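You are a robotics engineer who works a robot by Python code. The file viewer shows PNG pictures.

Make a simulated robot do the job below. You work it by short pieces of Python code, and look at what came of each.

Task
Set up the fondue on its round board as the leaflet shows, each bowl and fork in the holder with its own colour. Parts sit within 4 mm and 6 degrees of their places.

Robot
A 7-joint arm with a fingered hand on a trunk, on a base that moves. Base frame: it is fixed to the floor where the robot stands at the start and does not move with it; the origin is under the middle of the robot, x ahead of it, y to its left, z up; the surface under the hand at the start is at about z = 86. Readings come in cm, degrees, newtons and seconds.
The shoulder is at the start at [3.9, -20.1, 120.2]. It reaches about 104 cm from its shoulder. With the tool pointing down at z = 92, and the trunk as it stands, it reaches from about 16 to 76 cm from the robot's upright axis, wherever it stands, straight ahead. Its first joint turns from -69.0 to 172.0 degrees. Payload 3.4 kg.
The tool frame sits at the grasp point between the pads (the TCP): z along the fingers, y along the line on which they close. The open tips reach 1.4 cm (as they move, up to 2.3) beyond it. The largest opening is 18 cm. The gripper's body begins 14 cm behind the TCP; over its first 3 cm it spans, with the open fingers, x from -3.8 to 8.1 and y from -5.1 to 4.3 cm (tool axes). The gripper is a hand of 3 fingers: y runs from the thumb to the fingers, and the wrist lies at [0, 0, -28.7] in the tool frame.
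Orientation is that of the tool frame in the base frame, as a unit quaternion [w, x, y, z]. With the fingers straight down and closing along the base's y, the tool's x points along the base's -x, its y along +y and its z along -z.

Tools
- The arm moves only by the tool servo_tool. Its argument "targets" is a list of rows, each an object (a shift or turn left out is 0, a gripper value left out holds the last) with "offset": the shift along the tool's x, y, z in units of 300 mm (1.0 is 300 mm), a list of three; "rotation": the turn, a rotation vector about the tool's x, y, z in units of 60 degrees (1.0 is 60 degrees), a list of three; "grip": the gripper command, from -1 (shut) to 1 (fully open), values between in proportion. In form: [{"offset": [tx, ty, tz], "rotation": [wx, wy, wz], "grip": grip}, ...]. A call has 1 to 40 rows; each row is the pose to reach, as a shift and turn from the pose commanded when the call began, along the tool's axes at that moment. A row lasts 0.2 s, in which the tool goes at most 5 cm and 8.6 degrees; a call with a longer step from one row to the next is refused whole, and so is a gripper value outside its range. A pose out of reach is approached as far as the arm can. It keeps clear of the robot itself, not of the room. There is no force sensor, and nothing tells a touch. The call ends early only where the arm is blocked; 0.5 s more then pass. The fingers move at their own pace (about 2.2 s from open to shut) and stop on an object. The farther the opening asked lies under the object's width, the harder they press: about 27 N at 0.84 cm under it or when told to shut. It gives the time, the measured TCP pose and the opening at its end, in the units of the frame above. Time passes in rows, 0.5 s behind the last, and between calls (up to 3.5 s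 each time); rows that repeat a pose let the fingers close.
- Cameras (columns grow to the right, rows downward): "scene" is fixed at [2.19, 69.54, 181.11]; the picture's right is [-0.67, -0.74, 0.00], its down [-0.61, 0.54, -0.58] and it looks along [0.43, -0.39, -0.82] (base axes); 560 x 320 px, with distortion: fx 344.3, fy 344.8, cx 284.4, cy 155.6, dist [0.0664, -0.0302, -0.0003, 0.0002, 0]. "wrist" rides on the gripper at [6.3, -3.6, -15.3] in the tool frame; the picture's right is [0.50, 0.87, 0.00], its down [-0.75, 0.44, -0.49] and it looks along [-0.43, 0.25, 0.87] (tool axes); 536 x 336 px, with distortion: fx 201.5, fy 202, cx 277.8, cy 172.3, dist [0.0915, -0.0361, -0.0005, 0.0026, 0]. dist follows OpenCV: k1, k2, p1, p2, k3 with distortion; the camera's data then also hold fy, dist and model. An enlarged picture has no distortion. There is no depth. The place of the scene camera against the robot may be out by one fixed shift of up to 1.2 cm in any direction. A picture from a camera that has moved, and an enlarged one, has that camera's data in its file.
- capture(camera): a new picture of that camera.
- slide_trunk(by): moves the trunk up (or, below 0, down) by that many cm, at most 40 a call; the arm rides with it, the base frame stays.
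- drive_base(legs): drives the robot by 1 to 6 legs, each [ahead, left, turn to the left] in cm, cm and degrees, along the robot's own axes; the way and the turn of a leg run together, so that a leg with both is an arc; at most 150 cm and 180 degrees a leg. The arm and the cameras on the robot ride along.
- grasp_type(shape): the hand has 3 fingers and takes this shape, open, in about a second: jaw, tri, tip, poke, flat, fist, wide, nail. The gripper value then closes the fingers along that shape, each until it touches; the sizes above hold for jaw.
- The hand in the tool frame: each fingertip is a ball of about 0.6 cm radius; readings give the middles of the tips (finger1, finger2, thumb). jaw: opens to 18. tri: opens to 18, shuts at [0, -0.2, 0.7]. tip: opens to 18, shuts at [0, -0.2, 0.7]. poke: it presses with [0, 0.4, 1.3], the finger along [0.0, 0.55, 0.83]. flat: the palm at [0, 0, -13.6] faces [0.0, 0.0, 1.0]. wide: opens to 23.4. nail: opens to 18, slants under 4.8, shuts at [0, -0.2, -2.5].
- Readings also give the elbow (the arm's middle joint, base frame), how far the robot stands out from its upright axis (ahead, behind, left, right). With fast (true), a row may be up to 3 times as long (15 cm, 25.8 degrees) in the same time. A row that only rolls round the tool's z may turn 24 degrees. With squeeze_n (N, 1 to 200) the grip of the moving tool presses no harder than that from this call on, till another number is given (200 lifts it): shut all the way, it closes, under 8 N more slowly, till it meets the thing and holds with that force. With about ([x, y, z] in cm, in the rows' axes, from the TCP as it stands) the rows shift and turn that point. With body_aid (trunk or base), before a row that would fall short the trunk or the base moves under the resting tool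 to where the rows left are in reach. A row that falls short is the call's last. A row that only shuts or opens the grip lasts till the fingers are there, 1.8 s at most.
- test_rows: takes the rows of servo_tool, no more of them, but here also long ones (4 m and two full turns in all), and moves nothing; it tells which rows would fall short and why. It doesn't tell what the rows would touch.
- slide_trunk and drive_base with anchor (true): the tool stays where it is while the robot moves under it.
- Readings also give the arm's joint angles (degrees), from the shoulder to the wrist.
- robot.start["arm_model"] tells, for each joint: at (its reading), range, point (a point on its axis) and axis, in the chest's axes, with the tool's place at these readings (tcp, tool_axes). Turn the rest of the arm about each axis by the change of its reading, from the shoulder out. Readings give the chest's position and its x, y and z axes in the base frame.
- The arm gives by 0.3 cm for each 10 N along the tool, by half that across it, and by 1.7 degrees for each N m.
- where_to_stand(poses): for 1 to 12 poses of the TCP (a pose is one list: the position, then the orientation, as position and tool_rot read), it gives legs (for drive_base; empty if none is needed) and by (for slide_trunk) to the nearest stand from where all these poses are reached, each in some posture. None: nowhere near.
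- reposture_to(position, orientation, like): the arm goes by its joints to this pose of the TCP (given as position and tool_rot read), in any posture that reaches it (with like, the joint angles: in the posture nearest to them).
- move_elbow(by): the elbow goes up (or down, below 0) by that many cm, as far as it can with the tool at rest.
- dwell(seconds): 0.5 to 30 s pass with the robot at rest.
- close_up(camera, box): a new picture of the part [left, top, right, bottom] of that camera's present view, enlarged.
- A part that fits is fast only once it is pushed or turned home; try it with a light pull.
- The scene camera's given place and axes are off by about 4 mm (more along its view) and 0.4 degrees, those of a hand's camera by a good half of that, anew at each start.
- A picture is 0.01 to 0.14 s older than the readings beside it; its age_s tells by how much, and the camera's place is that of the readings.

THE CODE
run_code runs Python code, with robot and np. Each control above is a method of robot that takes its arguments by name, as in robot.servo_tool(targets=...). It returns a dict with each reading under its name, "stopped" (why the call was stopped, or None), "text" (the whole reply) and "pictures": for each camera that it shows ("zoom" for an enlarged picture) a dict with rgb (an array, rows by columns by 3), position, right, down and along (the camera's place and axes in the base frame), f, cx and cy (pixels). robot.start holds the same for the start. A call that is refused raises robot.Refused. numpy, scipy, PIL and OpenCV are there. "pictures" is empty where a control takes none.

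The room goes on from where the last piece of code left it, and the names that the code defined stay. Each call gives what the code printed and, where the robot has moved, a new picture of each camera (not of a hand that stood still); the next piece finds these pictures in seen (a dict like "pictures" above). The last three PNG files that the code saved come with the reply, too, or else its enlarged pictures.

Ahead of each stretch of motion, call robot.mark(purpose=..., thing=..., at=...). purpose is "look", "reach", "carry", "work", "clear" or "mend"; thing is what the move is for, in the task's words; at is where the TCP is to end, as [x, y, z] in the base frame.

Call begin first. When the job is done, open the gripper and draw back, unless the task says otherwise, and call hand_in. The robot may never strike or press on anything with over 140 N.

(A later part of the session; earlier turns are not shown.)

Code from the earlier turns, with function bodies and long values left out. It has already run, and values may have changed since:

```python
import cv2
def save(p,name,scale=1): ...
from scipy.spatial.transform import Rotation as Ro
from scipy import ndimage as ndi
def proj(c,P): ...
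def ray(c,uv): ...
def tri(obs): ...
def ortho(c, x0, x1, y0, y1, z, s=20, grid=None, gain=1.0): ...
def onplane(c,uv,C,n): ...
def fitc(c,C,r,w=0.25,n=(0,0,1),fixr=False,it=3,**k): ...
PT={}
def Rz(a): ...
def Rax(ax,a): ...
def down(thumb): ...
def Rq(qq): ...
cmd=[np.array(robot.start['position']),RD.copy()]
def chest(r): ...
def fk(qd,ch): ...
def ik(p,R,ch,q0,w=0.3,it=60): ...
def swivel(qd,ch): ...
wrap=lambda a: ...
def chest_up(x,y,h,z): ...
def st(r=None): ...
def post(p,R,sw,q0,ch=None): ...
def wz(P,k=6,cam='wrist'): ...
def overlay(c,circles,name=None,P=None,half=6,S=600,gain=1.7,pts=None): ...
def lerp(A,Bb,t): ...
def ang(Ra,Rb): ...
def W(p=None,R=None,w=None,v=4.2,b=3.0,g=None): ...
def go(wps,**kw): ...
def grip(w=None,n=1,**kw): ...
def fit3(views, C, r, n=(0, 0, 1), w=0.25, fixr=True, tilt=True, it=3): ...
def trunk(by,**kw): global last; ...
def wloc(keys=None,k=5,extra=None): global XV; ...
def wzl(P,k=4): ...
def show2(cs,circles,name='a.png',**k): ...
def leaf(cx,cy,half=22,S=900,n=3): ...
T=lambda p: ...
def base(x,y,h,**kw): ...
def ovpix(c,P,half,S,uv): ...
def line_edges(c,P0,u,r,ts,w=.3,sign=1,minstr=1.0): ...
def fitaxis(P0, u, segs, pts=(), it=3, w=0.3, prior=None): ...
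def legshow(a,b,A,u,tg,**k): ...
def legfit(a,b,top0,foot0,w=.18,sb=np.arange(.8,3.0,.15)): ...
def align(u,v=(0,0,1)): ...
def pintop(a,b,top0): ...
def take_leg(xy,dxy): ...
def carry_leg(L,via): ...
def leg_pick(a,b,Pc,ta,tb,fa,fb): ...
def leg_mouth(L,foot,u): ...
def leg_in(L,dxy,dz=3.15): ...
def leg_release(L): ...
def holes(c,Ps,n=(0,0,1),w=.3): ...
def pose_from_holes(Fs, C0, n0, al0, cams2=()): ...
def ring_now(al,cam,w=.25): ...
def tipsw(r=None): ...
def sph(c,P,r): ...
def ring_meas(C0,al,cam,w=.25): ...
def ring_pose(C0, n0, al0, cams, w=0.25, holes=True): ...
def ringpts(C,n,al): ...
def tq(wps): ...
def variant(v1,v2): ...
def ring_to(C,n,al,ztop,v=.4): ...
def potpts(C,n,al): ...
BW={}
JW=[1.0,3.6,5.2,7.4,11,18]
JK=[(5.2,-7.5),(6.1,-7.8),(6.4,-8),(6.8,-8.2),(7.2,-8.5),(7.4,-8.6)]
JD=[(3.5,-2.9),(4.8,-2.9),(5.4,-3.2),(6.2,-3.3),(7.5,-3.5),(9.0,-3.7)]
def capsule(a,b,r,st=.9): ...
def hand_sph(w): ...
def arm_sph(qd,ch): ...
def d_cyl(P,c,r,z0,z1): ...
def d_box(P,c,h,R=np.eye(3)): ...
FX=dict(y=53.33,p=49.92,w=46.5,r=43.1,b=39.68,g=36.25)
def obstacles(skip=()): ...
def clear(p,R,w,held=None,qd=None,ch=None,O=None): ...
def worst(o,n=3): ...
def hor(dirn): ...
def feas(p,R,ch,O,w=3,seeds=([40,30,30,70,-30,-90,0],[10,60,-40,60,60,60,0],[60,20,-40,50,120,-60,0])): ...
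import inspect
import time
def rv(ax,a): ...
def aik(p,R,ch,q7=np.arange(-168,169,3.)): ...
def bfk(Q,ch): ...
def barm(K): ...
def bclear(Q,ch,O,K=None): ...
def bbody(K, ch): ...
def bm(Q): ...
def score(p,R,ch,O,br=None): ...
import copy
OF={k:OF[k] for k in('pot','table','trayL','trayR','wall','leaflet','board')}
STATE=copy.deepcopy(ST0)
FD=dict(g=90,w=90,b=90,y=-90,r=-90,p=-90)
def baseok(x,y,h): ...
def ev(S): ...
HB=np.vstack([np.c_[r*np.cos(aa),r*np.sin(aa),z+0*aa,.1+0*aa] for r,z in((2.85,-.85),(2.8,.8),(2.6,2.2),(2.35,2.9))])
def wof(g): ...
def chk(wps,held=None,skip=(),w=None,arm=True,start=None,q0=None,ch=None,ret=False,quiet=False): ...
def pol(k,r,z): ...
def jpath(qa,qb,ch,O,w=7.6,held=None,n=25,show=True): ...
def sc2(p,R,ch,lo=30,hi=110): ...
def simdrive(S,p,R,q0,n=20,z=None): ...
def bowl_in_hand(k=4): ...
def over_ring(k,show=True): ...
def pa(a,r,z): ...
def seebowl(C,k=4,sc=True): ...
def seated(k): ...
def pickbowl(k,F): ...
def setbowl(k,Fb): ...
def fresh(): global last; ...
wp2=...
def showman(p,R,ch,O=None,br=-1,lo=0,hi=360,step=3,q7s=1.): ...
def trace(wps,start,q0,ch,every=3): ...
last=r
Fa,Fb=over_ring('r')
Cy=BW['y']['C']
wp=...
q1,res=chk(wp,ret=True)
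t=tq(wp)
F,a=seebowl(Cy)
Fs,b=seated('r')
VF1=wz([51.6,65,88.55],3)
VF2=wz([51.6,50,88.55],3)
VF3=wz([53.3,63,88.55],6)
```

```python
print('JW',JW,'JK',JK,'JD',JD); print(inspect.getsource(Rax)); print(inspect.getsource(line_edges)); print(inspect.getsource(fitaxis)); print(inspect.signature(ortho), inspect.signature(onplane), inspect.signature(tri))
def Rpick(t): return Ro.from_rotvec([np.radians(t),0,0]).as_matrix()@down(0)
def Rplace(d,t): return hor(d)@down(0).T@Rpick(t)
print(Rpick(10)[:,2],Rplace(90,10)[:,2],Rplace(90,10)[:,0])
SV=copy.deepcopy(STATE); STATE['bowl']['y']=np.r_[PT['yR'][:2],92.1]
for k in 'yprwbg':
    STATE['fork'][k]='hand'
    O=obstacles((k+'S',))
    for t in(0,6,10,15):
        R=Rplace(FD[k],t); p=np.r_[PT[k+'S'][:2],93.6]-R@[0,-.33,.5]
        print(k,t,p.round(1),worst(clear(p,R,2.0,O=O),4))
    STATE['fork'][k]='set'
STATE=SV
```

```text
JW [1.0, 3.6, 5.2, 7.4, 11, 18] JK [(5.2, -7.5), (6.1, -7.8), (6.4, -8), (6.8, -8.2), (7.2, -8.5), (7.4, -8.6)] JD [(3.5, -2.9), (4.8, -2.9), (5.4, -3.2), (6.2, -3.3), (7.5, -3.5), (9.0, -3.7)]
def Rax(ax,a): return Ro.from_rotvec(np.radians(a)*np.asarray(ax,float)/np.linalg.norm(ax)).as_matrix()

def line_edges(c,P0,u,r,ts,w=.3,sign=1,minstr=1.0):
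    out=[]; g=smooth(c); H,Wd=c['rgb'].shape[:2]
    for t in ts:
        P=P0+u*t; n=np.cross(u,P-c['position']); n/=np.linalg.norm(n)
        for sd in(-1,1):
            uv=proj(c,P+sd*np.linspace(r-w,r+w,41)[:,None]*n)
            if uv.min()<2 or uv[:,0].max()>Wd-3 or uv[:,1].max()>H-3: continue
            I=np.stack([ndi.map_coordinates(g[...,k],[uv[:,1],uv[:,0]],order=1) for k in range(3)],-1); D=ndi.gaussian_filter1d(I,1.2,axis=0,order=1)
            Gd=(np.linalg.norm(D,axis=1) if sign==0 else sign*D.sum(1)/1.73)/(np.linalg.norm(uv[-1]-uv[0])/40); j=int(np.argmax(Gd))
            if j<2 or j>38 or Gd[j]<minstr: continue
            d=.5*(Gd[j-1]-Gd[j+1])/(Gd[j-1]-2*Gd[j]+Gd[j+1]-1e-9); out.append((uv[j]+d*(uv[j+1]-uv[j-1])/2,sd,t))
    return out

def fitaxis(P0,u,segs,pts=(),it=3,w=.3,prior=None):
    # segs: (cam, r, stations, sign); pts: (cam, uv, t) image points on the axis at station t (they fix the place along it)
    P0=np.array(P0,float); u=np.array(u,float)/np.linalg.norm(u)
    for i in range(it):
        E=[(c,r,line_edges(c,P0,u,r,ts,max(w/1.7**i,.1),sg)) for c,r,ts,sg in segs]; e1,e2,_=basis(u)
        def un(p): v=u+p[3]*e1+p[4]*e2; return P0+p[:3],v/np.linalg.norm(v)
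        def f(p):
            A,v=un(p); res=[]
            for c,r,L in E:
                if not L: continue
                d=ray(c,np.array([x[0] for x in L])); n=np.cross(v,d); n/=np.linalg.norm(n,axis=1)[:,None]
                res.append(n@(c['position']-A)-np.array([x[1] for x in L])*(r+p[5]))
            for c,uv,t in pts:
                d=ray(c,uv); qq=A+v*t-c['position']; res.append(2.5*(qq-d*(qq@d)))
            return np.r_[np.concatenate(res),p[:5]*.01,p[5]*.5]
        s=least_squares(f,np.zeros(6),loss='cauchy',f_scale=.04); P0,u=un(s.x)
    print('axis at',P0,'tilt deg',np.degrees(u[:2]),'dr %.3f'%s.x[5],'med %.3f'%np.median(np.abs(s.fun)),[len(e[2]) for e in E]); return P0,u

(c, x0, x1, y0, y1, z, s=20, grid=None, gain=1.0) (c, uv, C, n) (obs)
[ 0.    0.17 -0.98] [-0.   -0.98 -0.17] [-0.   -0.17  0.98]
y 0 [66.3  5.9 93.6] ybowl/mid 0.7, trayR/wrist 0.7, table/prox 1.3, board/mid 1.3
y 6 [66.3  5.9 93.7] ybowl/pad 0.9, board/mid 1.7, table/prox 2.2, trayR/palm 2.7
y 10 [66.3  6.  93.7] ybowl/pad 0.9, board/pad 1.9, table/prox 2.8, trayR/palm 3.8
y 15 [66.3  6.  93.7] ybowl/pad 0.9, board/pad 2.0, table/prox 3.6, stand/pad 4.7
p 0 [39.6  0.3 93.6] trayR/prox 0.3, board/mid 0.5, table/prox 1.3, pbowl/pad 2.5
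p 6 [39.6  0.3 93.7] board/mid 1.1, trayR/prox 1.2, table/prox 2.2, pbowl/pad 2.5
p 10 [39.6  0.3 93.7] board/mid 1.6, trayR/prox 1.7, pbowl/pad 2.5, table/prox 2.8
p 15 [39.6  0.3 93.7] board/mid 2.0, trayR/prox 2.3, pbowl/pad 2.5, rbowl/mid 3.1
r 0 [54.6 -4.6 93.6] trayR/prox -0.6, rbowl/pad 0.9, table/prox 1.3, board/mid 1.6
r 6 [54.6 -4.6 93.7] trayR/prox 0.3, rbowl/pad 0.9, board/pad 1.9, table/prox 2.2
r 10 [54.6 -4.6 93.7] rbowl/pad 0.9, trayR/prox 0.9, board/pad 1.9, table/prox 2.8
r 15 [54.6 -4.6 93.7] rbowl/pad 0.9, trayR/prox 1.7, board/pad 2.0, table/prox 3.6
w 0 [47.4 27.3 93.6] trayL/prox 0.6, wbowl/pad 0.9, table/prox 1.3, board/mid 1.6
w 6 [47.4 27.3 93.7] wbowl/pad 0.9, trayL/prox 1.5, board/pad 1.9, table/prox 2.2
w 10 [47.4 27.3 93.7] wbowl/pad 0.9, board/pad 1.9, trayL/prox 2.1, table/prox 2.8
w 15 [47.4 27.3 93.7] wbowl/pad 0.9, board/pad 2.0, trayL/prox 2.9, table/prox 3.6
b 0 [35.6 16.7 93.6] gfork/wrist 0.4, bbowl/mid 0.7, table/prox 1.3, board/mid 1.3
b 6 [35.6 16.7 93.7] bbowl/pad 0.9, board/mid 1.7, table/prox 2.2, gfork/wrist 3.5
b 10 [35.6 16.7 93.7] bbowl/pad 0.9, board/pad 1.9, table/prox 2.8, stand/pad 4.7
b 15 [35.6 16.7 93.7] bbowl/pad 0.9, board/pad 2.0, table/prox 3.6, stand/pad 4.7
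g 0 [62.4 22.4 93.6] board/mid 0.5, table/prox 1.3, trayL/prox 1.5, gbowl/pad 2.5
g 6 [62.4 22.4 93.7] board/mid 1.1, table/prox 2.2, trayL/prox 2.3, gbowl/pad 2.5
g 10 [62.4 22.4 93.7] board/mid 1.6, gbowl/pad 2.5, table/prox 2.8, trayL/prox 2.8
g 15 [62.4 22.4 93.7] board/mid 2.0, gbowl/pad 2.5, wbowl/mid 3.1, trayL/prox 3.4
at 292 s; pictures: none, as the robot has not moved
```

```python
c=dict(robot.capture(camera='wrist')['pictures']['wrist']); Rn=Rq(last['tool_rot']); Rb=down(139); pb=np.array([40.48,20.23,92.41])
cc=dict(c); 
for k_ in('right','down','along'): cc[k_]=Rb@Rn.T@np.array(c[k_])
cc['position']=pb+Rb@Rn.T@(np.array(c['position'])-last['position'])
for uv in([75,226],[33,148],[50,158],[62,178],[200,208],[2,300],[165,120]):
    print(uv,[onplane(cc,np.array([uv],float),np.array([0,0,z]),np.array([0,0,1.]))[0].round(0) for z in(0,40)])
TL=10
def fpick(k,dz=0): R=Rpick(TL); return np.array([FX[k],65.1,88.55+dz])-R@[0,-.33,.55],R
def fplace(k,z=93.6): R=Rplace(FD[k],TL); return np.r_[PT[k+'S'][:2],z]-R@[0,-.33,.55],R
def sc3(p,R,ch,O,br=-1,nat=True):
    Q=aik(p,R,ch,np.arange(-168,169,2.)); Q=Q[(np.sign(Q[:,5])==br)&(Q[:,3]>25)&((Q[:,1]<90)|(not nat))]
    if not len(Q): return -9,None,0
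    K=bfk(Q,ch); s=np.minimum(np.minimum(bm(Q),30),np.minimum(bclear(Q,ch,O,K)*8,bbody(K,ch)*5)); j=s.argmax(); return s[j],Q[j],K['sw'][j]
RC={}; t=time.time()
for S in [(x,y,h,z) for x in(-12,-8,-4,0) for y in(10,15,20,25,30) for h in(15,25,35,45,55,65) for z in(143,137,131,125) if baseok(x,y,h)]:
    ch=chest_up(*S); RC[S]=[sc3(*f(k),ch,OF) for k in 'ypr' for f in(fpick,fplace)]
print(time.time()-t)
for S in sorted(RC,key=lambda S:-min(r[0] for r in RC[S]))[:14]: print(S,['%d/%d'%(r[0],r[2]) for r in RC[S]])
```

```text
[75, 226] [array([-115.,  -48.,    0.]), array([-57., -20.,  40.])]
[33, 148] [array([-100.,    8.,    0.]), array([-47.,  15.,  40.])]
[50, 158] [array([-95.,   1.,   0.]), array([-44.,  11.,  40.])]
[62, 178] [array([-97., -12.,   0.]), array([-46.,   3.,  40.])]
[200, 208] [array([-27., -50.,  -0.]), array([ -1., -21.,  40.])]
[2, 300] [array([-251., -118.,    0.]), array([-142.,  -64.,   40.])]
[165, 120] [array([-22.,  10.,   0.]), array([ 2., 16., 40.])]
7.027562141418457
(-4, 10, 55, 137) ['30/115', '30/70', '30/118', '29/197', '30/44', '25/70']
(-8, 15, 45, 131) ['25/77', '29/72', '30/108', '24/60', '30/60', '24/75']
(-4, 10, 55, 131) ['30/109', '30/68', '30/110', '23/204', '30/63', '24/63']
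(-8, 15, 45, 125) ['29/62', '30/64', '30/110', '23/57', '30/109', '25/71']
(-4, 15, 45, 137) ['28/70', '29/69', '30/116', '22/62', '30/54', '25/81']
(-4, 15, 45, 131) ['30/122', '30/68', '30/54', '22/190', '30/60', '25/73']
(-4, 20, 35, 131) ['27/82', '27/71', '29/91', '22/67', '30/66', '22/78']
(-4, 20, 35, 125) ['29/80', '28/68', '30/74', '22/60', '30/78', '23/74']
(-8, 10, 55, 125) ['30/120', '30/65', '30/117', '22/51', '30/116', '23/62']
(-8, 20, 35, 125) ['24/83', '25/71', '28/72', '24/63', '30/112', '21/75']
(-4, 15, 45, 125) ['30/120', '30/65', '30/114', '21/200', '30/118', '24/65']
(-4, 20, 35, 137) ['23/84', '23/87', '27/78', '25/70', '29/85', '21/86']
(-4, 10, 65, 143) ['30/111', '28/80', '30/3', '21/68', '30/30', '21/79']
(-4, 10, 55, 125) ['30/112', '30/65', '30/101', '21/55', '30/105', '22/56']
at 292 s; pictures: none, as the robot has not moved
```

```python
from scipy.interpolate import CubicSpline, PchipInterpolator
def forksph(R0=None):
    R=Rpick(TL); u=R.T@np.array([0,-1.,0]); c=np.array([0,-.33,.55])
    return np.array([np.r_[c+u*(s-4.1),r] for s,r in [(s,.63) for s in np.linspace(.6,7.4,8)]+[(s,.45) for s in np.linspace(8.5,22.6,12)]])
HF=forksph()
def timed(D,v=4.2,wmax=7.5,acc=.9,vend=(.3,.15),V=None):
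    ds=np.array([max(np.linalg.norm(a[0]-b[0]),ang(a[1],b[1])*4.2/wmax,abs(a[2]-b[2])*9,1e-6) for a,b in zip(D,D[1:])]); V=np.full(len(D),v) if V is None else np.array(V,float); V[0],V[-1]=vend
    for i in range(len(ds)): V[i+1]=min(V[i+1],np.sqrt(V[i]**2+2*acc*ds[i]))
    for i in range(len(ds)-1,-1,-1): V[i]=min(V[i],np.sqrt(V[i+1]**2+2*acc*ds[i]))
    T=np.r_[0,np.cumsum(ds/((V[1:]+V[:-1])/2))]; m=max(1,int(np.ceil(T[-1]))); out=[]
    for t in np.linspace(0,T[-1],m+1)[1:]:
        j=min(np.searchsorted(T,t,'right')-1,len(ds)-1); out.append(lerp(D[j],D[j+1],min(1,(t-T[j])/(T[j+1]-T[j]))))
    return out
def simrows(P,q0,ch,O,held=None,w=None,show=0,sub=2,p0=None):
    qd=np.array(q0,float); res={}; bad=0; mm=99; Qs=[]; prev=p0; body=99
    for i,(p,R,g) in enumerate(P):
        if prev is not None and sub>1: m=lerp(prev,(p,R,g),.5); qd,_=ik(m[0],m[1],ch,qd)
        prev=(p,R,g); qd,ok=ik(p,R,ch,qd); bad+=not ok; m_=bm(qd[None])[0]; mm=min(mm,m_); Qs.append(qd)
        o=clear(p,R,w or wof(g),held,qd,ch,O)
        for k,v in o.items():
            if k not in res or v[0]<res[k][0]: res[k]=(v[0],v[1]+'@%d'%i)
        K=bfk(qd,ch); body=min(body,bbody(K,ch)[0])
        if show and(i%show==0 or i==len(P)-1 or not ok): print('   ',i,p.round(0),'z',R[:,2].round(1),'x',R[:,0].round(1),np.round(qd).astype(int),'sw %.0f'%K['sw'][0],'E',K['E'][0].round(0),worst(o,2),'' if ok else 'FAIL')
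    Qs=np.array(Qs); print(len(P),'rows;',worst(res,6),'| fails',bad,'margin %.0f body %.0f maxstep %.0f'%(mm,body,np.abs(np.diff(Qs,axis=0)).max()),'q',np.round(qd).astype(int),'sw %.0f'%bfk(qd,ch)['sw'][0])
    return qd,res,dict(bad=bad,mm=mm,Q=Qs)
def atsw(p,R,ch,sw,br=-1,nat=True):
    Q=aik(p,R,ch,np.arange(-168,169,1.)); Q=Q[(np.sign(Q[:,5])==br)&((Q[:,1]<90)|(not nat))]; K=bfk(Q,ch); return Q[np.abs(wrap(K['sw']-sw)).argmin()]
SC=(-4,14,48,138); chC=chest_up(*SC)
SV=copy.deepcopy(STATE); STATE['bowl']['y']=np.r_[PT['yR'][:2],92.1]; STATE['fork']['y']='hand'; O=obstacles(); STATE=SV
for k in 'ypr':
    print(k,'place'); showman(*fplace(k),chC,hi=130,step=6); print('pick'); showman(*fpick(k),chC,hi=130,step=8)
qa=atsw(*fpick('y',6),chC,55); qb=atsw(*fplace('y',102),chC,70)
for t in np.linspace(0,1,9):
    s=qa+(qb-qa)*t; p,R,_,_=fk(s,chC); print(p.round(0),'z',R[:,2].round(2),'x',R[:,0].round(2),worst(clear(p,R,1.2,HF,s,chC,O),2))
```

```text
y place
  sw 4 [   9   31   64   59   85 -110   -2] E [ 33.  -9. 107.] m 5 clr 5.5 body 26.6
  sw 55 [ -9  44  38  57 120 -90  -7] E [ 32. -18. 112.] m 25 clr 5.5 body 31.6
  sw 73 [-13  51  28  55 133 -85 -12] E [ 33. -21. 115.] m 30 clr 5.5 body 29.0
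  sw 90 [-15  57  16  53 147 -81 -18] E [ 35. -22. 118.] m 17 clr 5.5 body 31.1
  sw 106 [-13  63   3  50 160 -80 -24] E [ 37. -22. 120.] m 4 clr 5.5 body 32.6
pick
  sw 2 [  61   -3  -35   32   32  -79 -112] E [ 32.  30. 122.] m 20 clr 17.7 body 18.1
  sw 41 [  64    4  -60   38   56  -75 -104] E [ 36.  28. 123.] m 27 clr 15.7 body 20.4
p place
  sw 31 [ -22    2   76  103  105 -115    6] E [  7. -12. 102.] m 0 clr 5.5 body 10.8
  sw 54 [-36   9  64 102 116 -98   0] E [  5. -20. 107.] m 17 clr 5.5 body 18.0
  sw 70 [-46  15  55 102 125 -88  -6] E [  5. -25. 111.] m 20 clr 5.5 body 23.5
  sw 83 [-53  22  50 101 133 -80 -12] E [  7. -29. 115.] m 13 clr 5.5 body 22.5
  sw 94 [-58  28  45  99 140 -75 -18] E [  9. -32. 119.] m 8 clr 5.5 body 25.5
  sw 103 [-62  33  41  98 148 -71 -24] E [ 12. -33. 122.] m 4 clr 5.5 body 27.8
  sw 108 [-64  36  40  98 151 -69 -27] E [ 13. -34. 123.] m 2 clr 5.5 body 28.8
  sw 112 [ 114  142 -142   97  155  -68  -30] E [ 14. -34. 124.] m 5 clr 5.5 body 29.6
  sw 120 [ 110  137 -145   96  162  -66  -36] E [ 17. -35. 126.] m 2 clr 5.5 body 31.1
pick
  sw 2 [  54   -5  -27   43   22  -85 -110] E [ 30.  29. 118.] m 18 clr 16.2 body 15.7
  sw 26 [  56    2  -46   47   40  -83 -102] E [ 34.  27. 119.] m 25 clr 13.3 body 18.2
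  sw 56 [ 63   9 -69  51  60 -76 -94] E [ 38.  25. 122.] m 32 clr 13.1 body 21.6
  sw 127 [  86    7 -123   52  109  -51  -91] E [ 39.  29. 134.] m 24 clr 24.1 body 24.0
r place
  sw 29 [ -15   26   71   73  103 -113    0] E [ 22. -17. 106.] m 2 clr 5.5 body 23.5
  sw 57 [-28  33  58  72 120 -99  -6] E [ 21. -24. 110.] m 16 clr 5.5 body 28.1
  sw 66 [ 148  144 -127   71  127  -95   -9] E [ 21. -26. 112.] m 3 clr 5.5 body 29.9
  sw 74 [-36  39  50  70 132 -92 -12] E [ 22. -27. 114.] m 23 clr 5.5 body 26.5
  sw 82 [-39  42  46  69 138 -89 -15] E [ 23. -28. 116.] m 26 clr 5.5 body 27.8
  sw 89 [-42  45  43  68 143 -87 -18] E [ 23. -29. 117.] m 21 clr 5.5 body 29.0
  sw 95 [ 136  132 -141   68  148  -85  -21] E [ 24. -30. 119.] m 6 clr 5.5 body 30.0
  sw 102 [ 134  129 -144   67  153  -84  -24] E [ 25. -30. 120.] m 3 clr 5.5 body 30.9
  sw 108 [-48  53  33  66 158 -83 -27] E [ 26. -30. 122.] m 6 clr 5.5 body 31.7
pick
  sw 2 [  45   -8  -26   58   15  -92 -105] E [ 26.  28. 113.] m 15 clr 16.3 body 11.6
  sw 19 [ 48  -1 -39  61  29 -90 -97] E [ 30.  26. 114.] m 22 clr 12.5 body 14.5
  sw 39 [ 53   6 -55  63  44 -85 -89] E [ 35.  24. 116.] m 29 clr 10.1 body 18.1
  sw 63 [ 62  12 -74  66  60 -77 -81] E [ 39.  24. 121.] m 35 clr 11.2 body 22.1
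  sw 129 [  91    7 -129   67  105  -45  -76] E [ 40.  29. 137.] m 18 clr 25.1 body 24.2
[53. 65. 95.] z [ 0.    0.17 -0.98] x [-0.   -0.98 -0.17] pfork/pad 4.2, wfork/pad 5.9
[48. 60. 87.] z [-0.32  0.25 -0.91] x [-0.4  -0.91 -0.11] trayL/pad -2.3, table/pad -1.7
[46. 54. 83.] z [-0.52  0.38 -0.76] x [-0.7  -0.71  0.12] table/pad -6.6, trayL/prox -2.1
[46. 47. 81.] z [-0.59  0.55 -0.59] x [-0.81 -0.43  0.41] table/mid -7.3, pot/fore -4.7
[49. 40. 81.] z [-0.53  0.72 -0.45] x [-0.74 -0.14  0.65] pot/fore -8.4, table/pad -7.7
[53. 31. 82.] z [-0.4   0.85 -0.35] x [-0.56  0.07  0.82] table/held -7.0, stand/cam -4.6
[58. 22. 86.] z [-0.24  0.93 -0.28] x [-0.35  0.19  0.92] ybowl/wrist -4.6, table/held -4.3
[63. 13. 93.] z [-0.1   0.97 -0.23] x [-0.15  0.21  0.97] yS/mid -1.3, gbowl/pad -1.1
[ 66.   6. 102.] z [ 0.    0.98 -0.17] x [0.   0.17 0.98] pot/pad 4.8, yS/held 6.6
at 292 s; pictures: none, as the robot has not moved
```

```python
def Rf(psi,e): return Rz(psi)@Rax([1,0,0],TL-e)@down(0)
GC=np.array([0,-.33,.55])
def fpath(K,g=-1.,n=240,v=4.2,slow=(2.0,1.2),wmax=7.5,g1=None,acc=.9):
    # K rows: x,y,z (grip point), yaw, raise ; smooth (B-spline) through first and last
    from scipy.interpolate import BSpline
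    K=np.array(K,float); m=len(K); d=min(3,m-1); L=np.r_[0,np.cumsum(np.linalg.norm(np.diff(K*[1,1,1,.3,.3],axis=0),axis=1)**.5)]; L/=L[-1]
    kn=np.r_[[0]*(d+1),[L[j:j+d].mean() for j in range(1,m-d)],[1]*(d+1)]; X=BSpline(kn,K,d)(np.linspace(0,1,n))
    D=[]
    for i,x in enumerate(X): R=Rf(x[3],x[4]); D.append((x[:3]-R@GC,R,g if g1 is None else g+(g1-g)*min(1,max(0,(i/n-.2)/.5))))
    s=np.r_[0,np.cumsum(np.linalg.norm(np.diff(X[:,:3],axis=0),axis=1))]; V=np.minimum(v,np.minimum(slow[0]*.5+s*.6,slow[1]*.5+(s[-1]-s)*.45))
    return timed(D,v,wmax,acc,V=V)
def Ky(x0,y0): 
    s=PT['yS']; return [[x0,y0,88.55,0,0],[x0,y0,92,0,0],[x0,y0-1,98,-5,2],[x0+2,y0-14,104,-60,10],[62,33,108,-130,25],[69,16,108,-170,60],[s[0]+1,s[1],105,-180,88],[s[0],s[1],100,-180,90],[s[0],s[1],96.5,-180,90]]
P=fpath(Ky(FX['y'],65.1))
for sw in(25,55):
    q0=atsw(*fpick('y'),chC,sw); qd,res,inf=simrows(P,q0,chC,O,HF,1.2,show=4)
```

```text
0 [53. 65. 90.] z [ 0.   0.2 -1. ] x [-0.  -1.  -0.2] [  62    2  -50   37   46  -79 -106] sw 27 E [ 35.  28. 122.] pfork/pad 0.2, trayL/pad 0.7 
    4 [53. 62. 99.] z [ 0.   0.1 -1. ] x [-0.3 -1.  -0.1] [ 61   8 -44  57  42 -96 -85] sw 32 E [ 38.  25. 121.] pfork/pad 7.8, wfork/pad 8.9 
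    8 [ 55.  55. 103.] z [ 0.  0. -1.] x [-0.7 -0.7 -0. ] [  58   11  -36   68   38 -111  -58] sw 27 E [ 39.  23. 120.] pot/elbow 10.1, collar/elbow 11.1 
    12 [ 57.  48. 105.] z [-0.1 -0.  -1. ] x [-1.  -0.3  0.1] [  59   23  -41   76   54 -115  -25] sw 40 E [ 44.  17. 122.] collar/elbow 8.8, pot/elbow 9.6 
    16 [ 60.  40. 107.] z [-0.2  0.  -1. ] x [-1.   0.2  0.2] [  58   35  -38   81   68 -115    1] sw 46 E [ 47.   9. 123.] collar/elbow 9.4, pot/elbow 10.8 
    20 [ 63.  32. 108.] z [-0.3  0.2 -0.9] x [-0.7  0.6  0.4] [  48   46  -22   86   77 -113   20] sw 45 E [ 47.   0. 122.] collar/elbow 9.7, pot/elbow 9.9 
    24 [ 67.  22. 108.] z [-0.3  0.5 -0.8] x [-0.4  0.7  0.6] [  25   56    3   88   91 -101   30] sw 47 E [ 44. -11. 120.] pot/mid 7.8, collar/mid 10.2 
    28 [ 68.  13. 107.] z [-0.1  0.9 -0.5] x [-0.1  0.5  0.9] [ -2  49  39  86 100 -94  26] sw 41 E [ 36. -18. 115.] pot/mid 5.8, collar/mid 8.8 
    32 [ 67.   6. 100.] z [-0.   1.  -0.2] x [-0.   0.2  1. ] [ -6  38  53  71 107 -97   7] sw 34 E [ 30. -16. 109.] yS/held 4.3, ybowl/held 4.7 
    35 [66.  6. 97.] z [-0.   1.  -0.2] x [0.  0.2 1. ] [ -4  37  51  65 106 -97   2] sw 34 E [ 31. -16. 109.] yS/held 1.1, ybowl/held 2.8 
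36 rows; pfork/pad@0 0.2, trayL/pad@0 0.7, yS/held@35 1.1, table/pad@0 1.4, ybowl/held@35 2.8, wfork/pad@0 3.5 | fails 0 margin 0 body 20 maxstep 10 q [ -4  37  51  65 106 -97   2] sw 34
    0 [53. 65. 90.] z [ 0.   0.2 -1. ] x [-0.  -1.  -0.2] [  66    6  -68   41   63  -74 -101] sw 53 E [ 37.  27. 124.] pfork/pad 0.2, trayL/pad 0.7 
    4 [53. 62. 99.] z [ 0.   0.1 -1. ] x [-0.3 -1.  -0.1] [ 68  15 -64  60  60 -89 -78] sw 56 E [ 41.  23. 125.] pfork/pad 7.8, wfork/pad 8.9 
    8 [ 55.  55. 103.] z [ 0.  0. -1.] x [-0.7 -0.7 -0. ] [  66   21  -58   71   60 -101  -48] sw 54 E [ 44.  20. 125.] collar/elbow 12.3, pfork/pad 12.4 
    12 [ 57.  48. 105.] z [-0.1 -0.  -1. ] x [-1.  -0.3  0.1] [  63   28  -50   77   63 -110  -22] sw 51 E [ 46.  15. 124.] collar/elbow 10.7, pot/elbow 12.0 
    16 [ 60.  40. 107.] z [-0.2  0.  -1. ] x [-1.   0.2  0.2] [  58   36  -38   82   69 -114    1] sw 47 E [ 47.   9. 123.] collar/elbow 9.6, pot/elbow 11.0 
    20 [ 63.  32. 108.] z [-0.3  0.2 -0.9] x [-0.7  0.6  0.4] [  48   46  -23   86   78 -112   20] sw 46 E [ 47.   0. 122.] collar/elbow 10.0, pot/elbow 10.2 
    24 [ 67.  22. 108.] z [-0.3  0.5 -0.8] x [-0.4  0.7  0.6] [  25   58    2   88   92 -100   30] sw 49 E [ 44. -12. 121.] pot/mid 7.8, collar/mid 10.2 
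    28 [ 68.  13. 107.] z [-0.1  0.9 -0.5] x [-0.1  0.5  0.9] [ -4  50  38  86 102 -92  25] sw 43 E [ 36. -18. 115.] pot/mid 5.8, collar/mid 8.8 
    32 [ 67.   6. 100.] z [-0.   1.  -0.2] x [-0.   0.2  1. ] [ -7  38  52  71 109 -96   7] sw 36 E [ 30. -17. 110.] yS/held 4.3, ybowl/held 4.7 
    35 [66.  6. 97.] z [-0.   1.  -0.2] x [0.  0.2 1. ] [ -5  38  50  65 108 -96   2] sw 36 E [ 31. -16. 109.] yS/held 1.1, ybowl/held 2.8 
36 rows; pfork/pad@0 0.2, trayL/pad@0 0.7, yS/held@35 1.1, table/pad@0 1.4, ybowl/held@35 2.8, wfork/pad@0 3.5 | fails 0 margin 1 body 21 maxstep 10 q [ -5  38  50  65 108 -96   2] sw 36
at 292 s; pictures: none, as the robot has not moved
```

```python
ch=chest(last); x0,y0,h0=last['robot x, y, heading']
q1=chk([W([Cy[0]+.1,Cy[1],90.1],down(244),v=2)],skip=('ybowl',))
q2=chk([W([Cy[0]+.1,Cy[1],101.5],v=3)],held=HB,skip=('ybowl',),start=([Cy[0]+.1,Cy[1],90.1],down(244),5.5),q0=q1)
O=obstacles(('ybowl',))
for t in np.linspace(0,1,7):
    c_=chest_up(x0+(SC[0]-x0)*t,y0+(SC[1]-y0)*t,h0+(SC[2]-h0)*t,143.1); p,R,pts,_=fk(q2,c_); print(p.round(1),pts[3].round(0),worst(clear(p,R,5.5,HB,q2,c_,O)))
p,R,pts,_=fk(q2,chC); print(p.round(1),pts[3].round(0),worst(clear(p,R,5.5,HB,q2,chC,O)))
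for th in(319,):
    wp2=[W(pa(15,19,96.5),down(280),b=6),W(pa(-30,17.5,95.8),down(th),b=3,v=3),W(pol('y',15.2,94.5),b=1,v=2),W(pol('y',13.8,92.5),v=1.5)]
    q3=chk(wp2,held=HB,skip=('ybowl',),start=(p,R,5.5),q0=q2,ch=chC); trace(wp2,(p,R),q2,chC)
```

```text
4 rows; yfork/pad@3 0.8, trayL/pad@3 1.4, table/pad@3 2.1, pfork/pad@3 4.1, leaflet/pad@3 7.3, wfork/pad@3 7.5 | ik fails 0 margin 13 q [ 30  34 -24  81  41 -98   4]
7 rows; trayL/held@0 0.6, table/held@0 1.2, yfork/pad@0 1.5, pfork/pad@0 4.7, wfork/pad@0 8.0, leaflet/pad@0 8.3 | ik fails 0 margin 3 q [  35   37  -20   91   45 -112    8]
[ 58.2  63.6 101.8] [ 39.  34. 119.] yfork/held 9.8, pfork/held 11.0, trayL/held 11.6
[ 59.3  57.8 101.8] [ 40.  29. 119.] yfork/held 10.4, trayL/held 11.6, pot/elbow 11.9
[ 60.3  52.1 101.8] [ 40.  23. 119.] pot/elbow 9.0, collar/elbow 10.0, handles/elbow 10.6
[ 61.4  46.3 101.8] [ 41.  18. 119.] pot/elbow 7.4, collar/elbow 7.6, handles/elbow 10.2
[ 62.4  40.5 101.8] [ 41.  13. 119.] collar/elbow 6.4, pot/elbow 6.9, handles/elbow 9.9
[ 63.4  34.8 101.8] [ 42.   7. 119.] collar/elbow 6.5, pot/elbow 6.9, handles/elbow 9.7
[ 64.3  29.  101.8] [ 42.   2. 119.] pot/mid 7.4, handles/mid 7.5, collar/elbow 7.9
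[64.3 29.  96.7] [ 42.   2. 114.] pot/elbow 2.9, collar/elbow 4.1, gS/pad 4.5
20 rows; gbowl/held@9 1.2, board/held@19 1.2, yS/held@15 1.4, pot/prox@11 1.4, gS/held@4 2.4, handles/prox@19 2.5 | ik fails 0 margin 3 q [-25  66  15 112  66 -88 -77]
    0 [64. 29. 97.] [  34   37  -20   91   45 -112    6] sw 38 E [ 42.   2. 114.] clr 3.1 
    3 [66. 25. 97.] [  32   43  -19   92   50 -110   -8] sw 44 E [ 43.  -2. 115.] clr 5.7 
    6 [68. 18. 97.] [  27   52  -17   93   56 -105  -32] sw 52 E [ 44.  -8. 118.] clr 8.8 
    9 [68. 12. 96.] [  18   60  -13   97   62 -100  -51] sw 61 E [ 43. -14. 120.] clr 11.8 
    12 [67.  7. 96.] [  3  68  -4 102  68 -93 -66] sw 72 E [ 41. -19. 124.] clr 14.0 
    15 [65.  2. 95.] [-19  71  13 107  71 -89 -79] sw 78 E [ 39. -23. 126.] clr 13.6 
    18 [62.  2. 93.] [-25  67  16 112  67 -89 -77] sw 77 E [ 36. -25. 124.] clr 11.1 
    19 [61.  2. 92.] [-25  66  15 112  66 -88 -77] sw 77 E [ 36. -25. 124.] clr 10.6
at 292 s; pictures: none, as the robot has not moved
```

```python
F,a=seebowl(Cy); d=F['C']-np.array(last['position'])
go([W(np.r_[cmd[0][:2]+.8*d[:2],90.1],down(244),v=2)]); r=grip(squeeze_n=9); assert 5.0<r['opening']<5.9
F2,F3=bowl_in_hand()
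robot.mark(purpose='carry',thing='yellow bowl',at=[float(v) for v in pol('y',13.8,91.2)])
go([W([cmd[0][0],cmd[0][1],99.5],v=3)])
SC=(-3.5,15,47,138); chC=chest_up(*SC)
r=base(*SC[:3]); print(r['stopped'])
wp2=[W(pa(15,19,97.5),down(280),b=6),W(pa(-30,18,96),down(319),b=3,v=3),W(pol('y',15.2,94.5),b=1,v=2),W(pol('y',13.8,92.5),v=1.5)]
q3=chk(wp2,held=HB,skip=('ybowl',),w=5.5); trace(wp2,cmd,last['joint angles'],chest(last)); print(tq(wp2))
```

```text
wrist [58.66 63.32 90.99] r 2.61 rms 0.004 90 in hand [-0.19  0.14  2.84]
t 293.5 stop None p [58.81 63.45 90.07] open 7.21 q [ 29  34 -24  82  40 -98   4] elbow [ 37.  33. 116.] base [-8.15, 41.38, 54.1]
   err [ 0.09  0.05 -0.03] rot err [0.  0.  0.1] swivel 40 trunk 0.4
t 294.8 stop None p [58.81 63.44 90.03] open 5.45 q [ 29  34 -24  82  40 -98   5] elbow [ 37.  33. 116.] base [-8.15, 41.38, 54.1]
   err [ 0.09  0.04 -0.07] rot err [0.  0.  0.1] swivel 40 trunk 0.4
   tips [[2.79, 1.67, 0.62], [-2.86, 1.62, 0.72], [-0.01, -3.27, 0.59]]
two views [58.6  63.32 91.04] n [-0.08  0.05  1.  ] rms 0.016 [90, 75] in hand [ 0.13 -0.2  -1.01] | wrist only [ 0.09 -0.25 -1.15] rms 0.002
t 296.5 stop None p [58.61 63.44 99.45] open 5.44 q [  34   40  -25   92   48 -108   10] elbow [ 40.  33. 120.] base [-8.15, 41.38, 54.1]
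   err [-0.11  0.04 -0.05] rot err [-0.14 -0.09  0.1 ] swivel 43 trunk 0.4
t 299.0 stop None p [66.   28.01 99.33] open 5.44 q [  34   40  -24   91   48 -108   10] elbow [ 44.   0. 120.] base [-2.96, 14.64, 46.7]
   swivel 43
None
20 rows; board/held@19 1.2, yS/held@15 1.6, pot/prox@10 1.7, gbowl/held@9 2.0, handles/prox@19 2.5, table/held@19 2.9 | ik fails 0 margin 8 q [-25  72   4 110  66 -76 -74]
    0 [66. 28. 99.] [  34   40  -25   90   49 -107    8] sw 44 E [ 44.  -0. 120.] clr 8.5 
    3 [67. 24. 99.] [  31   45  -25   92   52 -104   -6] sw 49 E [ 44.  -4. 121.] clr 10.8 
    6 [69. 18. 98.] [ 27  53 -24  93  58 -98 -30] sw 58 E [ 44.  -9. 123.] clr 12.9 
    9 [69. 12. 97.] [ 18  62 -21  97  63 -93 -49] sw 68 E [ 44. -15. 126.] clr 14.9 
    12 [67.  7. 96.] [  5  71 -16 101  69 -84 -65] sw 81 E [ 42. -20. 130.] clr 14.7 
    15 [65.  2. 95.] [-18  84  -6 106  77 -69 -74] sw 101 E [ 42. -23. 138.] clr 13.7 
    18 [62.  2. 93.] [-25  72   5 110  66 -77 -74] sw 88 E [ 38. -25. 131.] clr 11.1 
    19 [61.  2. 92.] [-25  72   4 110  66 -76 -74] sw 88 E [ 38. -25. 131.] clr 10.6 
every row is in reach
at 299 s; pictures: scene, wrist, 995_zoom.png, 999_zoom.png, 1000_zoom.png
```

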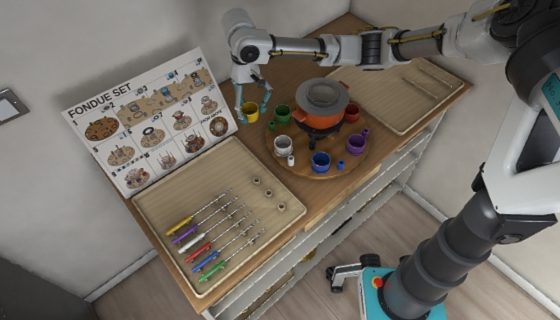

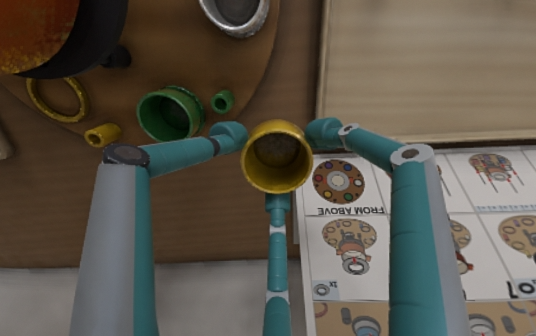

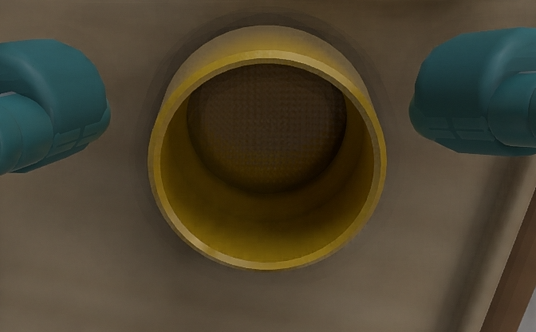

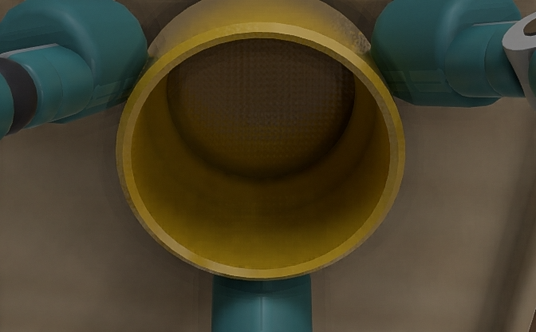

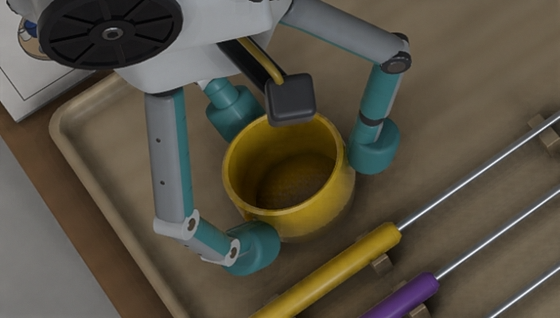

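```python
ch5=(chest(last)[0]+[0,0,-5],chest(last)[1]); qn=np.array(last['joint angles']); p5=cmd[0]+[0,0,-5]
print(worst(clear(p5,cmd[1],5.5,HB,qn,ch5,obstacles(('ybowl',))),4))
wp2=[W(pa(18,22,94.6),down(275),b=6),W(pa(-18,21.8,94.6),down(305),b=5),W(pol('y',18.5,94.3),down(319),b=2.5,v=3),W(pol('y',14.8,93.8),b=1,v=2),W(pol('y',13.8,92.5),v=1.5)]
q3,res=chk(wp2,held=HB,skip=('ybowl',),start=(p5,cmd[1],5.5),ch=ch5,ret=True); trace(wp2,(p5,cmd[1]),qn,ch5)
```

```text
gS/pad 2.0, board/held 3.7, pot/elbow 3.8, leaflet/pad 4.1
20 rows; gbowl/pad@8 1.2, board/held@19 1.2, yS/held@13 1.5, gS/pad@1 1.8, handles/prox@19 2.5, pot/prox@19 2.9 | ik fails 0 margin 8 q [-23 108 -19 115  88 -44 -65]
    0 [66. 28. 94.] [  34   40  -25   90   49 -107    8] sw 44 E [ 44.  -0. 115.] clr 4.0 
    3 [68. 24. 94.] [  34   45  -25   89   52 -104   -7] sw 48 E [ 45.  -3. 116.] clr 6.4 
    6 [71. 19. 95.] [  32   52  -25   88   57 -100  -30] sw 55 E [ 46.  -7. 119.] clr 8.7 
    9 [72. 12. 95.] [ 25  61 -22  91  64 -95 -51] sw 65 E [ 45. -13. 122.] clr 11.9 
    12 [71.  4. 95.] [  9  73 -15  96  73 -86 -69] sw 81 E [ 43. -20. 127.] clr 13.5 
    15 [65. -0. 94.] [-20 108 -20 109  96 -47 -75] sw 132 E [ 45. -19. 147.] clr 12.6 
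    18 [62.  2. 93.] [-22 109 -20 115  89 -44 -66] sw 133 E [ 45. -18. 147.] clr 11.1 
    19 [61.  2. 92.] [-23 108 -19 115  88 -44 -65] sw 132 E [ 45. -19. 147.] clr 10.6
at 299 s; pictures: none, as the robot has not moved
```

```python
ch=chest(last)
wp2=[W(pa(15,18.6,97.5),down(280),b=6),W(pa(-28,17.6,96),down(319),b=3,v=3),W(pol('y',15,94.5),b=1,v=2),W(pol('y',13.8,92.5),v=1.5)]
ph,Rh=fpick('y',8.5)
wp3=[W(pol('y',13.8,94.2),b=.8,v=2),W(pa(-28,18.3,95.3),b=3),W(pa(15,19.5,95.8),down(330),b=6),W([62,38,98],down(345),w=3.2,b=8),W(ph,Rh)]
for sw in(43,36,30):
    q0=post(cmd[0],cmd[1],sw,qn); print(sw,np.round(q0),fk(q0,ch)[2][3]); q3=chk(wp2,held=HB,skip=('ybowl',),w=5.5,q0=q0); print('  sw',bfk(q3,ch)['sw'])
    q4=chk(wp3,skip=('ybowl',),start=(pol('y',13.8,91.2),down(319),6.8),q0=q3); trace(wp3,(pol('y',13.8,91.2),down(319)),q3,ch,4)
```

```text
43 [  34.   39.  -25.   90.   48. -107.   10.] [ 43.84   0.   119.57]
20 rows; board/held@19 1.2, yS/held@15 1.3, pot/prox@11 1.4, gbowl/held@9 2.0, handles/prox@18 2.4, table/held@19 2.9 | ik fails 0 margin 8 q [-37  93  -1 111  77 -54 -66]
  sw [116.88]
25 rows; yS/pad@0 1.5, handles/prox@1 1.8, board/pad@0 2.2, gbowl/pad@9 2.4, pot/palm@0 2.7, stand/pad@0 3.0 | ik fails 0 margin 15 q [  62    5  -55   48   50  -83 -100]
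    0 [61.  2. 92.] [-43  95   2 111  77 -51 -65] sw 120 E [ 44. -21. 144.] clr 10.1 
    4 [66.  3. 95.] [ -9  79 -11 104  74 -73 -76] sw 95 E [ 42. -23. 135.] clr 13.2 
    8 [69. 14. 96.] [ 22  61 -26  94  63 -91 -85] sw 69 E [ 44. -13. 126.] clr 13.9 
    12 [66. 28. 97.] [ 37  47 -36  90  56 -98 -87] sw 56 E [ 46.  -3. 122.] clr 11.5 
    16 [61. 42. 98.] [ 47  31 -45  82  52 -99 -88] sw 48 E [ 45.   9. 122.] clr 9.5 
    20 [55. 58. 98.] [ 56  15 -52  64  49 -90 -94] sw 42 E [ 41.  20. 124.] clr 12.3 
    24 [53. 65. 98.] [  62    5  -55   48   50  -83 -100] sw 38 E [ 38.  27. 127.] clr 17.5 
36 [  33.   35.  -19.   89.   42. -110.    6.] [ 42.54   1.72 117.92]
20 rows; board/held@19 1.2, yS/held@15 1.3, pot/prox@11 1.4, gbowl/held@9 2.0, handles/prox@18 2.4, table/held@19 2.9 | ik fails 0 margin 5 q [-23  67   5 110  63 -81 -75]
  sw [82.43]
25 rows; yS/pad@0 1.5, handles/prox@1 1.8, board/pad@0 2.2, gbowl/pad@9 2.4, pot/palm@0 2.7, stand/pad@0 3.0 | ik fails 0 margin 14 q [  61    5  -53   48   48  -83 -101]
    0 [61.  2. 92.] [-22  67   4 110  63 -80 -76] sw 82 E [ 37. -25. 128.] clr 10.1 
    4 [66.  3. 95.] [-11  71  -2 104  68 -82 -79] sw 82 E [ 40. -23. 130.] clr 13.2 
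    8 [69. 14. 96.] [ 21  59 -23  94  61 -92 -86] sw 66 E [ 44. -13. 125.] clr 13.5 
    12 [66. 28. 97.] [ 36  45 -34  90  55 -99 -87] sw 54 E [ 45.  -3. 122.] clr 10.9 
    16 [61. 42. 98.] [  47   30  -43   82   50 -100  -89] sw 46 E [ 44.   9. 121.] clr 9.0 
    20 [55. 58. 98.] [ 56  14 -50  64  48 -91 -95] sw 41 E [ 41.  21. 124.] clr 12.1 
    24 [53. 65. 98.] [  61    5  -53   48   48  -83 -101] sw 37 E [ 38.  27. 126.] clr 17.5 
30 [  32.   31.  -15.   88.   37. -113.    3.] [ 41.41   3.35 116.71]
20 rows; board/held@19 1.2, yS/held@15 1.3, pot/prox@11 1.4, gbowl/held@9 2.0, handles/prox@18 2.4, table/held@19 2.9 | ik fails 0 margin 3 q [-19  60   8 110  59 -88 -79]
  sw [72.27]
25 rows; yS/pad@0 1.5, handles/prox@1 1.8, board/pad@0 2.2, gbowl/pad@9 2.4, pot/palm@0 2.7, stand/pad@0 3.0 | ik fails 0 margin 12 q [  61    4  -51   48   47  -84 -101]
    0 [61.  2. 92.] [-19  60   7 109  58 -87 -79] sw 72 E [ 35. -24. 124.] clr 10.1 
    4 [66.  3. 95.] [-10  63   3 103  63 -89 -82] sw 72 E [ 39. -22. 126.] clr 13.2 
    8 [69. 14. 96.] [ 19  56 -19  93  58 -95 -88] sw 61 E [ 43. -12. 123.] clr 12.6 
    12 [66. 28. 97.] [  34   44  -31   90   52 -101  -89] sw 51 E [ 45.  -2. 121.] clr 9.9 
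    16 [61. 42. 98.] [  46   29  -41   82   48 -101  -90] sw 44 E [ 44.   9. 121.] clr 8.3 
    20 [55. 58. 98.] [ 55  13 -48  63  46 -92 -96] sw 38 E [ 40.  21. 123.] clr 11.9 
    24 [53. 65. 98.] [  61    4  -51   48   47  -84 -101] sw 34 E [ 37.  27. 126.] clr 17.5
at 299 s; pictures: none, as the robot has not moved
```

```python
r=robot.move_elbow(by=-2.5); last=r; st(r); print('swivel',swivel(np.array(r['joint angles']),chest(r)))
q3,res=chk(wp2,held=HB,skip=('ybowl',),w=5.5,ret=True); t=tq(wp2); print(t,bfk(q3,chest(last))['sw']); assert 'every row' in t and q3[1]<75
go(wp2)
wloc()
def over_ring_w(k):
    p=np.array(last['position']); C=p+[0,0,.95]; a=wzl((C+PT[k+'R'])/2,3.5)
    Fa=fit3([(a,dict(sign=1))],fitc(a,C,2.6,0.35,sign=1)['C'],2.6,tilt=False); print('rim',Fa['C'],Fa['n'],'%.3f'%Fa['rms'],'d',Fa['C']-PT[k+'R'])
    save(overlay(a,[(PT[k+'R'],2.6),(PT[k+'R'],3.05),(Fa['C'],2.6),(Fa['C']-[0,0,3.9],2.42)],P=(C+PT[k+'R'])/2,half=5.5,S=800),'a.png'); return Fa,a
Fa,a=over_ring_w('y')
```

```text
t 299.9 stop None p [65.94 28.16 99.3 ] open 5.45 q [  32   33  -16   90   40 -112    5] elbow [ 41.   3. 117.] base [-3.0, 14.67, 46.7]
swivel 32.526121195166766
20 rows; board/held@19 1.2, yS/held@15 1.3, pot/prox@11 1.4, gbowl/held@9 2.0, handles/prox@18 2.4, table/held@19 2.9 | ik fails 0 margin 4 q [-21  63   7 110  61 -85 -78]
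every row is in reach [76.41]
t 304.3 stop None p [61.28  2.39 92.54] open 5.44 q [-28  77   3 112  68 -71 -70] elbow [ 40. -25. 134.] base [-3.0, 14.66, 46.7]
   err [-0.12  0.12  0.04] rot err [ 0.15 -0.06 -0.07] swivel 95 trunk 0.4
wloc ['gS', 'yS', 'rS'] shift(base) [-0.17 -0.09 -0.09] turn [-0.04 -0.03  0.02] res 0.002
rim [61.22  2.21 93.63] [90] 0.003 d [-0.17 -0.06  4.78]
at 304 s; pictures: scene, wrist, a.png
```

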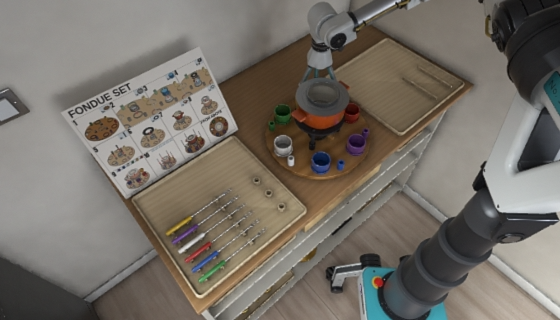

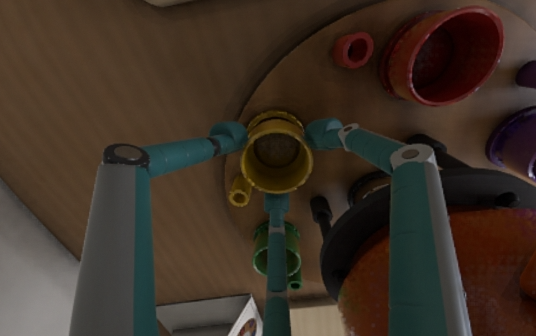

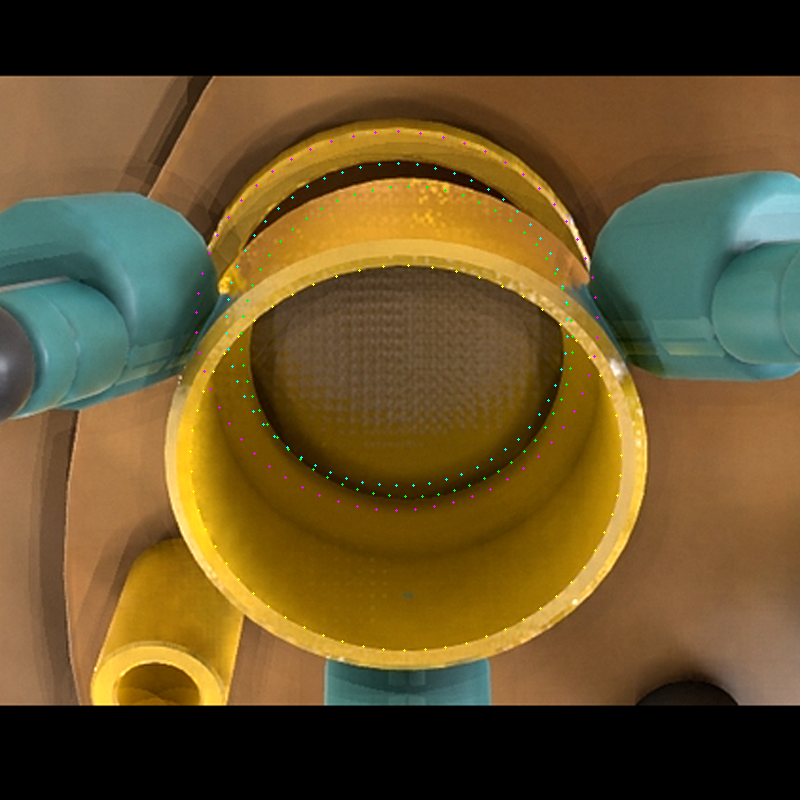

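```python
p=np.array(last['position']); R=Rq(last['tool_rot'])
a=wz(p+R@[-2.3,1.3,.6],6); rgb=a['rgb'].astype(float); m=(rgb[...,2]-0.55*rgb[...,0]); m=ndi.gaussian_filter(m,1)
u=proj(a,p+R@[-2.25,1.3,.55]); sub=m[int(u[1])-25:int(u[1])+25,int(u[0])-25:int(u[0])+25]; j=np.unravel_index(sub.argmax(),sub.shape); uv=np.array([int(u[0])-25+j[1],int(u[1])-25+j[0]],float)
Fr=fit3([(wz(p+[0,0,1],3.5),dict(sign=1))],Fa['C'],2.6,tilt=False); d=ray(a,uv); tt=np.linspace(10,22,2400); X=a['position']+tt[:,None]*d; rr=np.linalg.norm((X-Fr['C'])[:,:2],axis=1)
i=np.where((rr[1:]>2.58)&(rr[:-1]<=2.58))[0][-1]; print('dot in tool frame',R.T@(X[i]-p),'below rim',Fr['C'][2]-X[i][2],'tips',last['fingertips'])
s6=wzl(PT['yS'],6); F=fitc(s6,PT['yS'],.63,.2,sign=1); print(F['r'],F['rms'],F['n']); s7=wzl(PT['rS'],6); F7=fitc(s7,PT['rS'],.63,.2,sign=1); print(F7['r'],F7['rms'],F7['n'])
save(np.hstack([overlay(s6,[(F['C'],F['r']),(F['C'],1.05)],half=1.8,gain=2),overlay(s7,[(F7['C'],F7['r']),(F7['C'],1.05),(F7['C']-[0,0,3.1],.63)],half=1.8,gain=2.5)]),'a.png')
go([W(cmd[0]+[.15,.05,-1.48],v=.8)])
wloc(); Fa,a=over_ring_w('y'); import os; os.rename('a.png','b.png') if False else None
save(np.hstack([overlay(s6,[(F['C'],F['r']),(F['C'],1.05)],half=1.8,gain=2),overlay(s7,[(F7['C'],F7['r']),(F7['C'],1.05),(F7['C']-[0,0,3.1],.63)],half=1.8,gain=2.5)]),'b.png')
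```

```text
dot in tool frame [-2.23  1.16  0.11] below rim 1.2979187533040033 tips [[2.81, 1.6, 0.69], [-2.74, 1.63, 0.67], [-0.01, -3.27, 0.59]]
0.641893661398122 0.0034180028460759617 90
0.647843805122774 0.019591535955672208 90
t 305.3 stop None p [61.67  2.41 91.02] open 5.45 q [-23  76  -3 110  67 -70 -71] elbow [ 40. -24. 134.] base [-2.99, 14.66, 46.7]
   err [0.12 0.09 0.  ] rot err [ 0.1   0.05 -0.07] swivel 95 trunk 0.4
wloc ['gS', 'yS', 'rS', 'L2'] shift(base) [-0.09 -0.07  0.05] turn [0.02 0.01 0.05] res 0.009
rim [61.41  2.34 92.1 ] [90] 0.003 d [0.01 0.08 3.25]
at 305 s; pictures: scene, wrist, a.png, b.png
```

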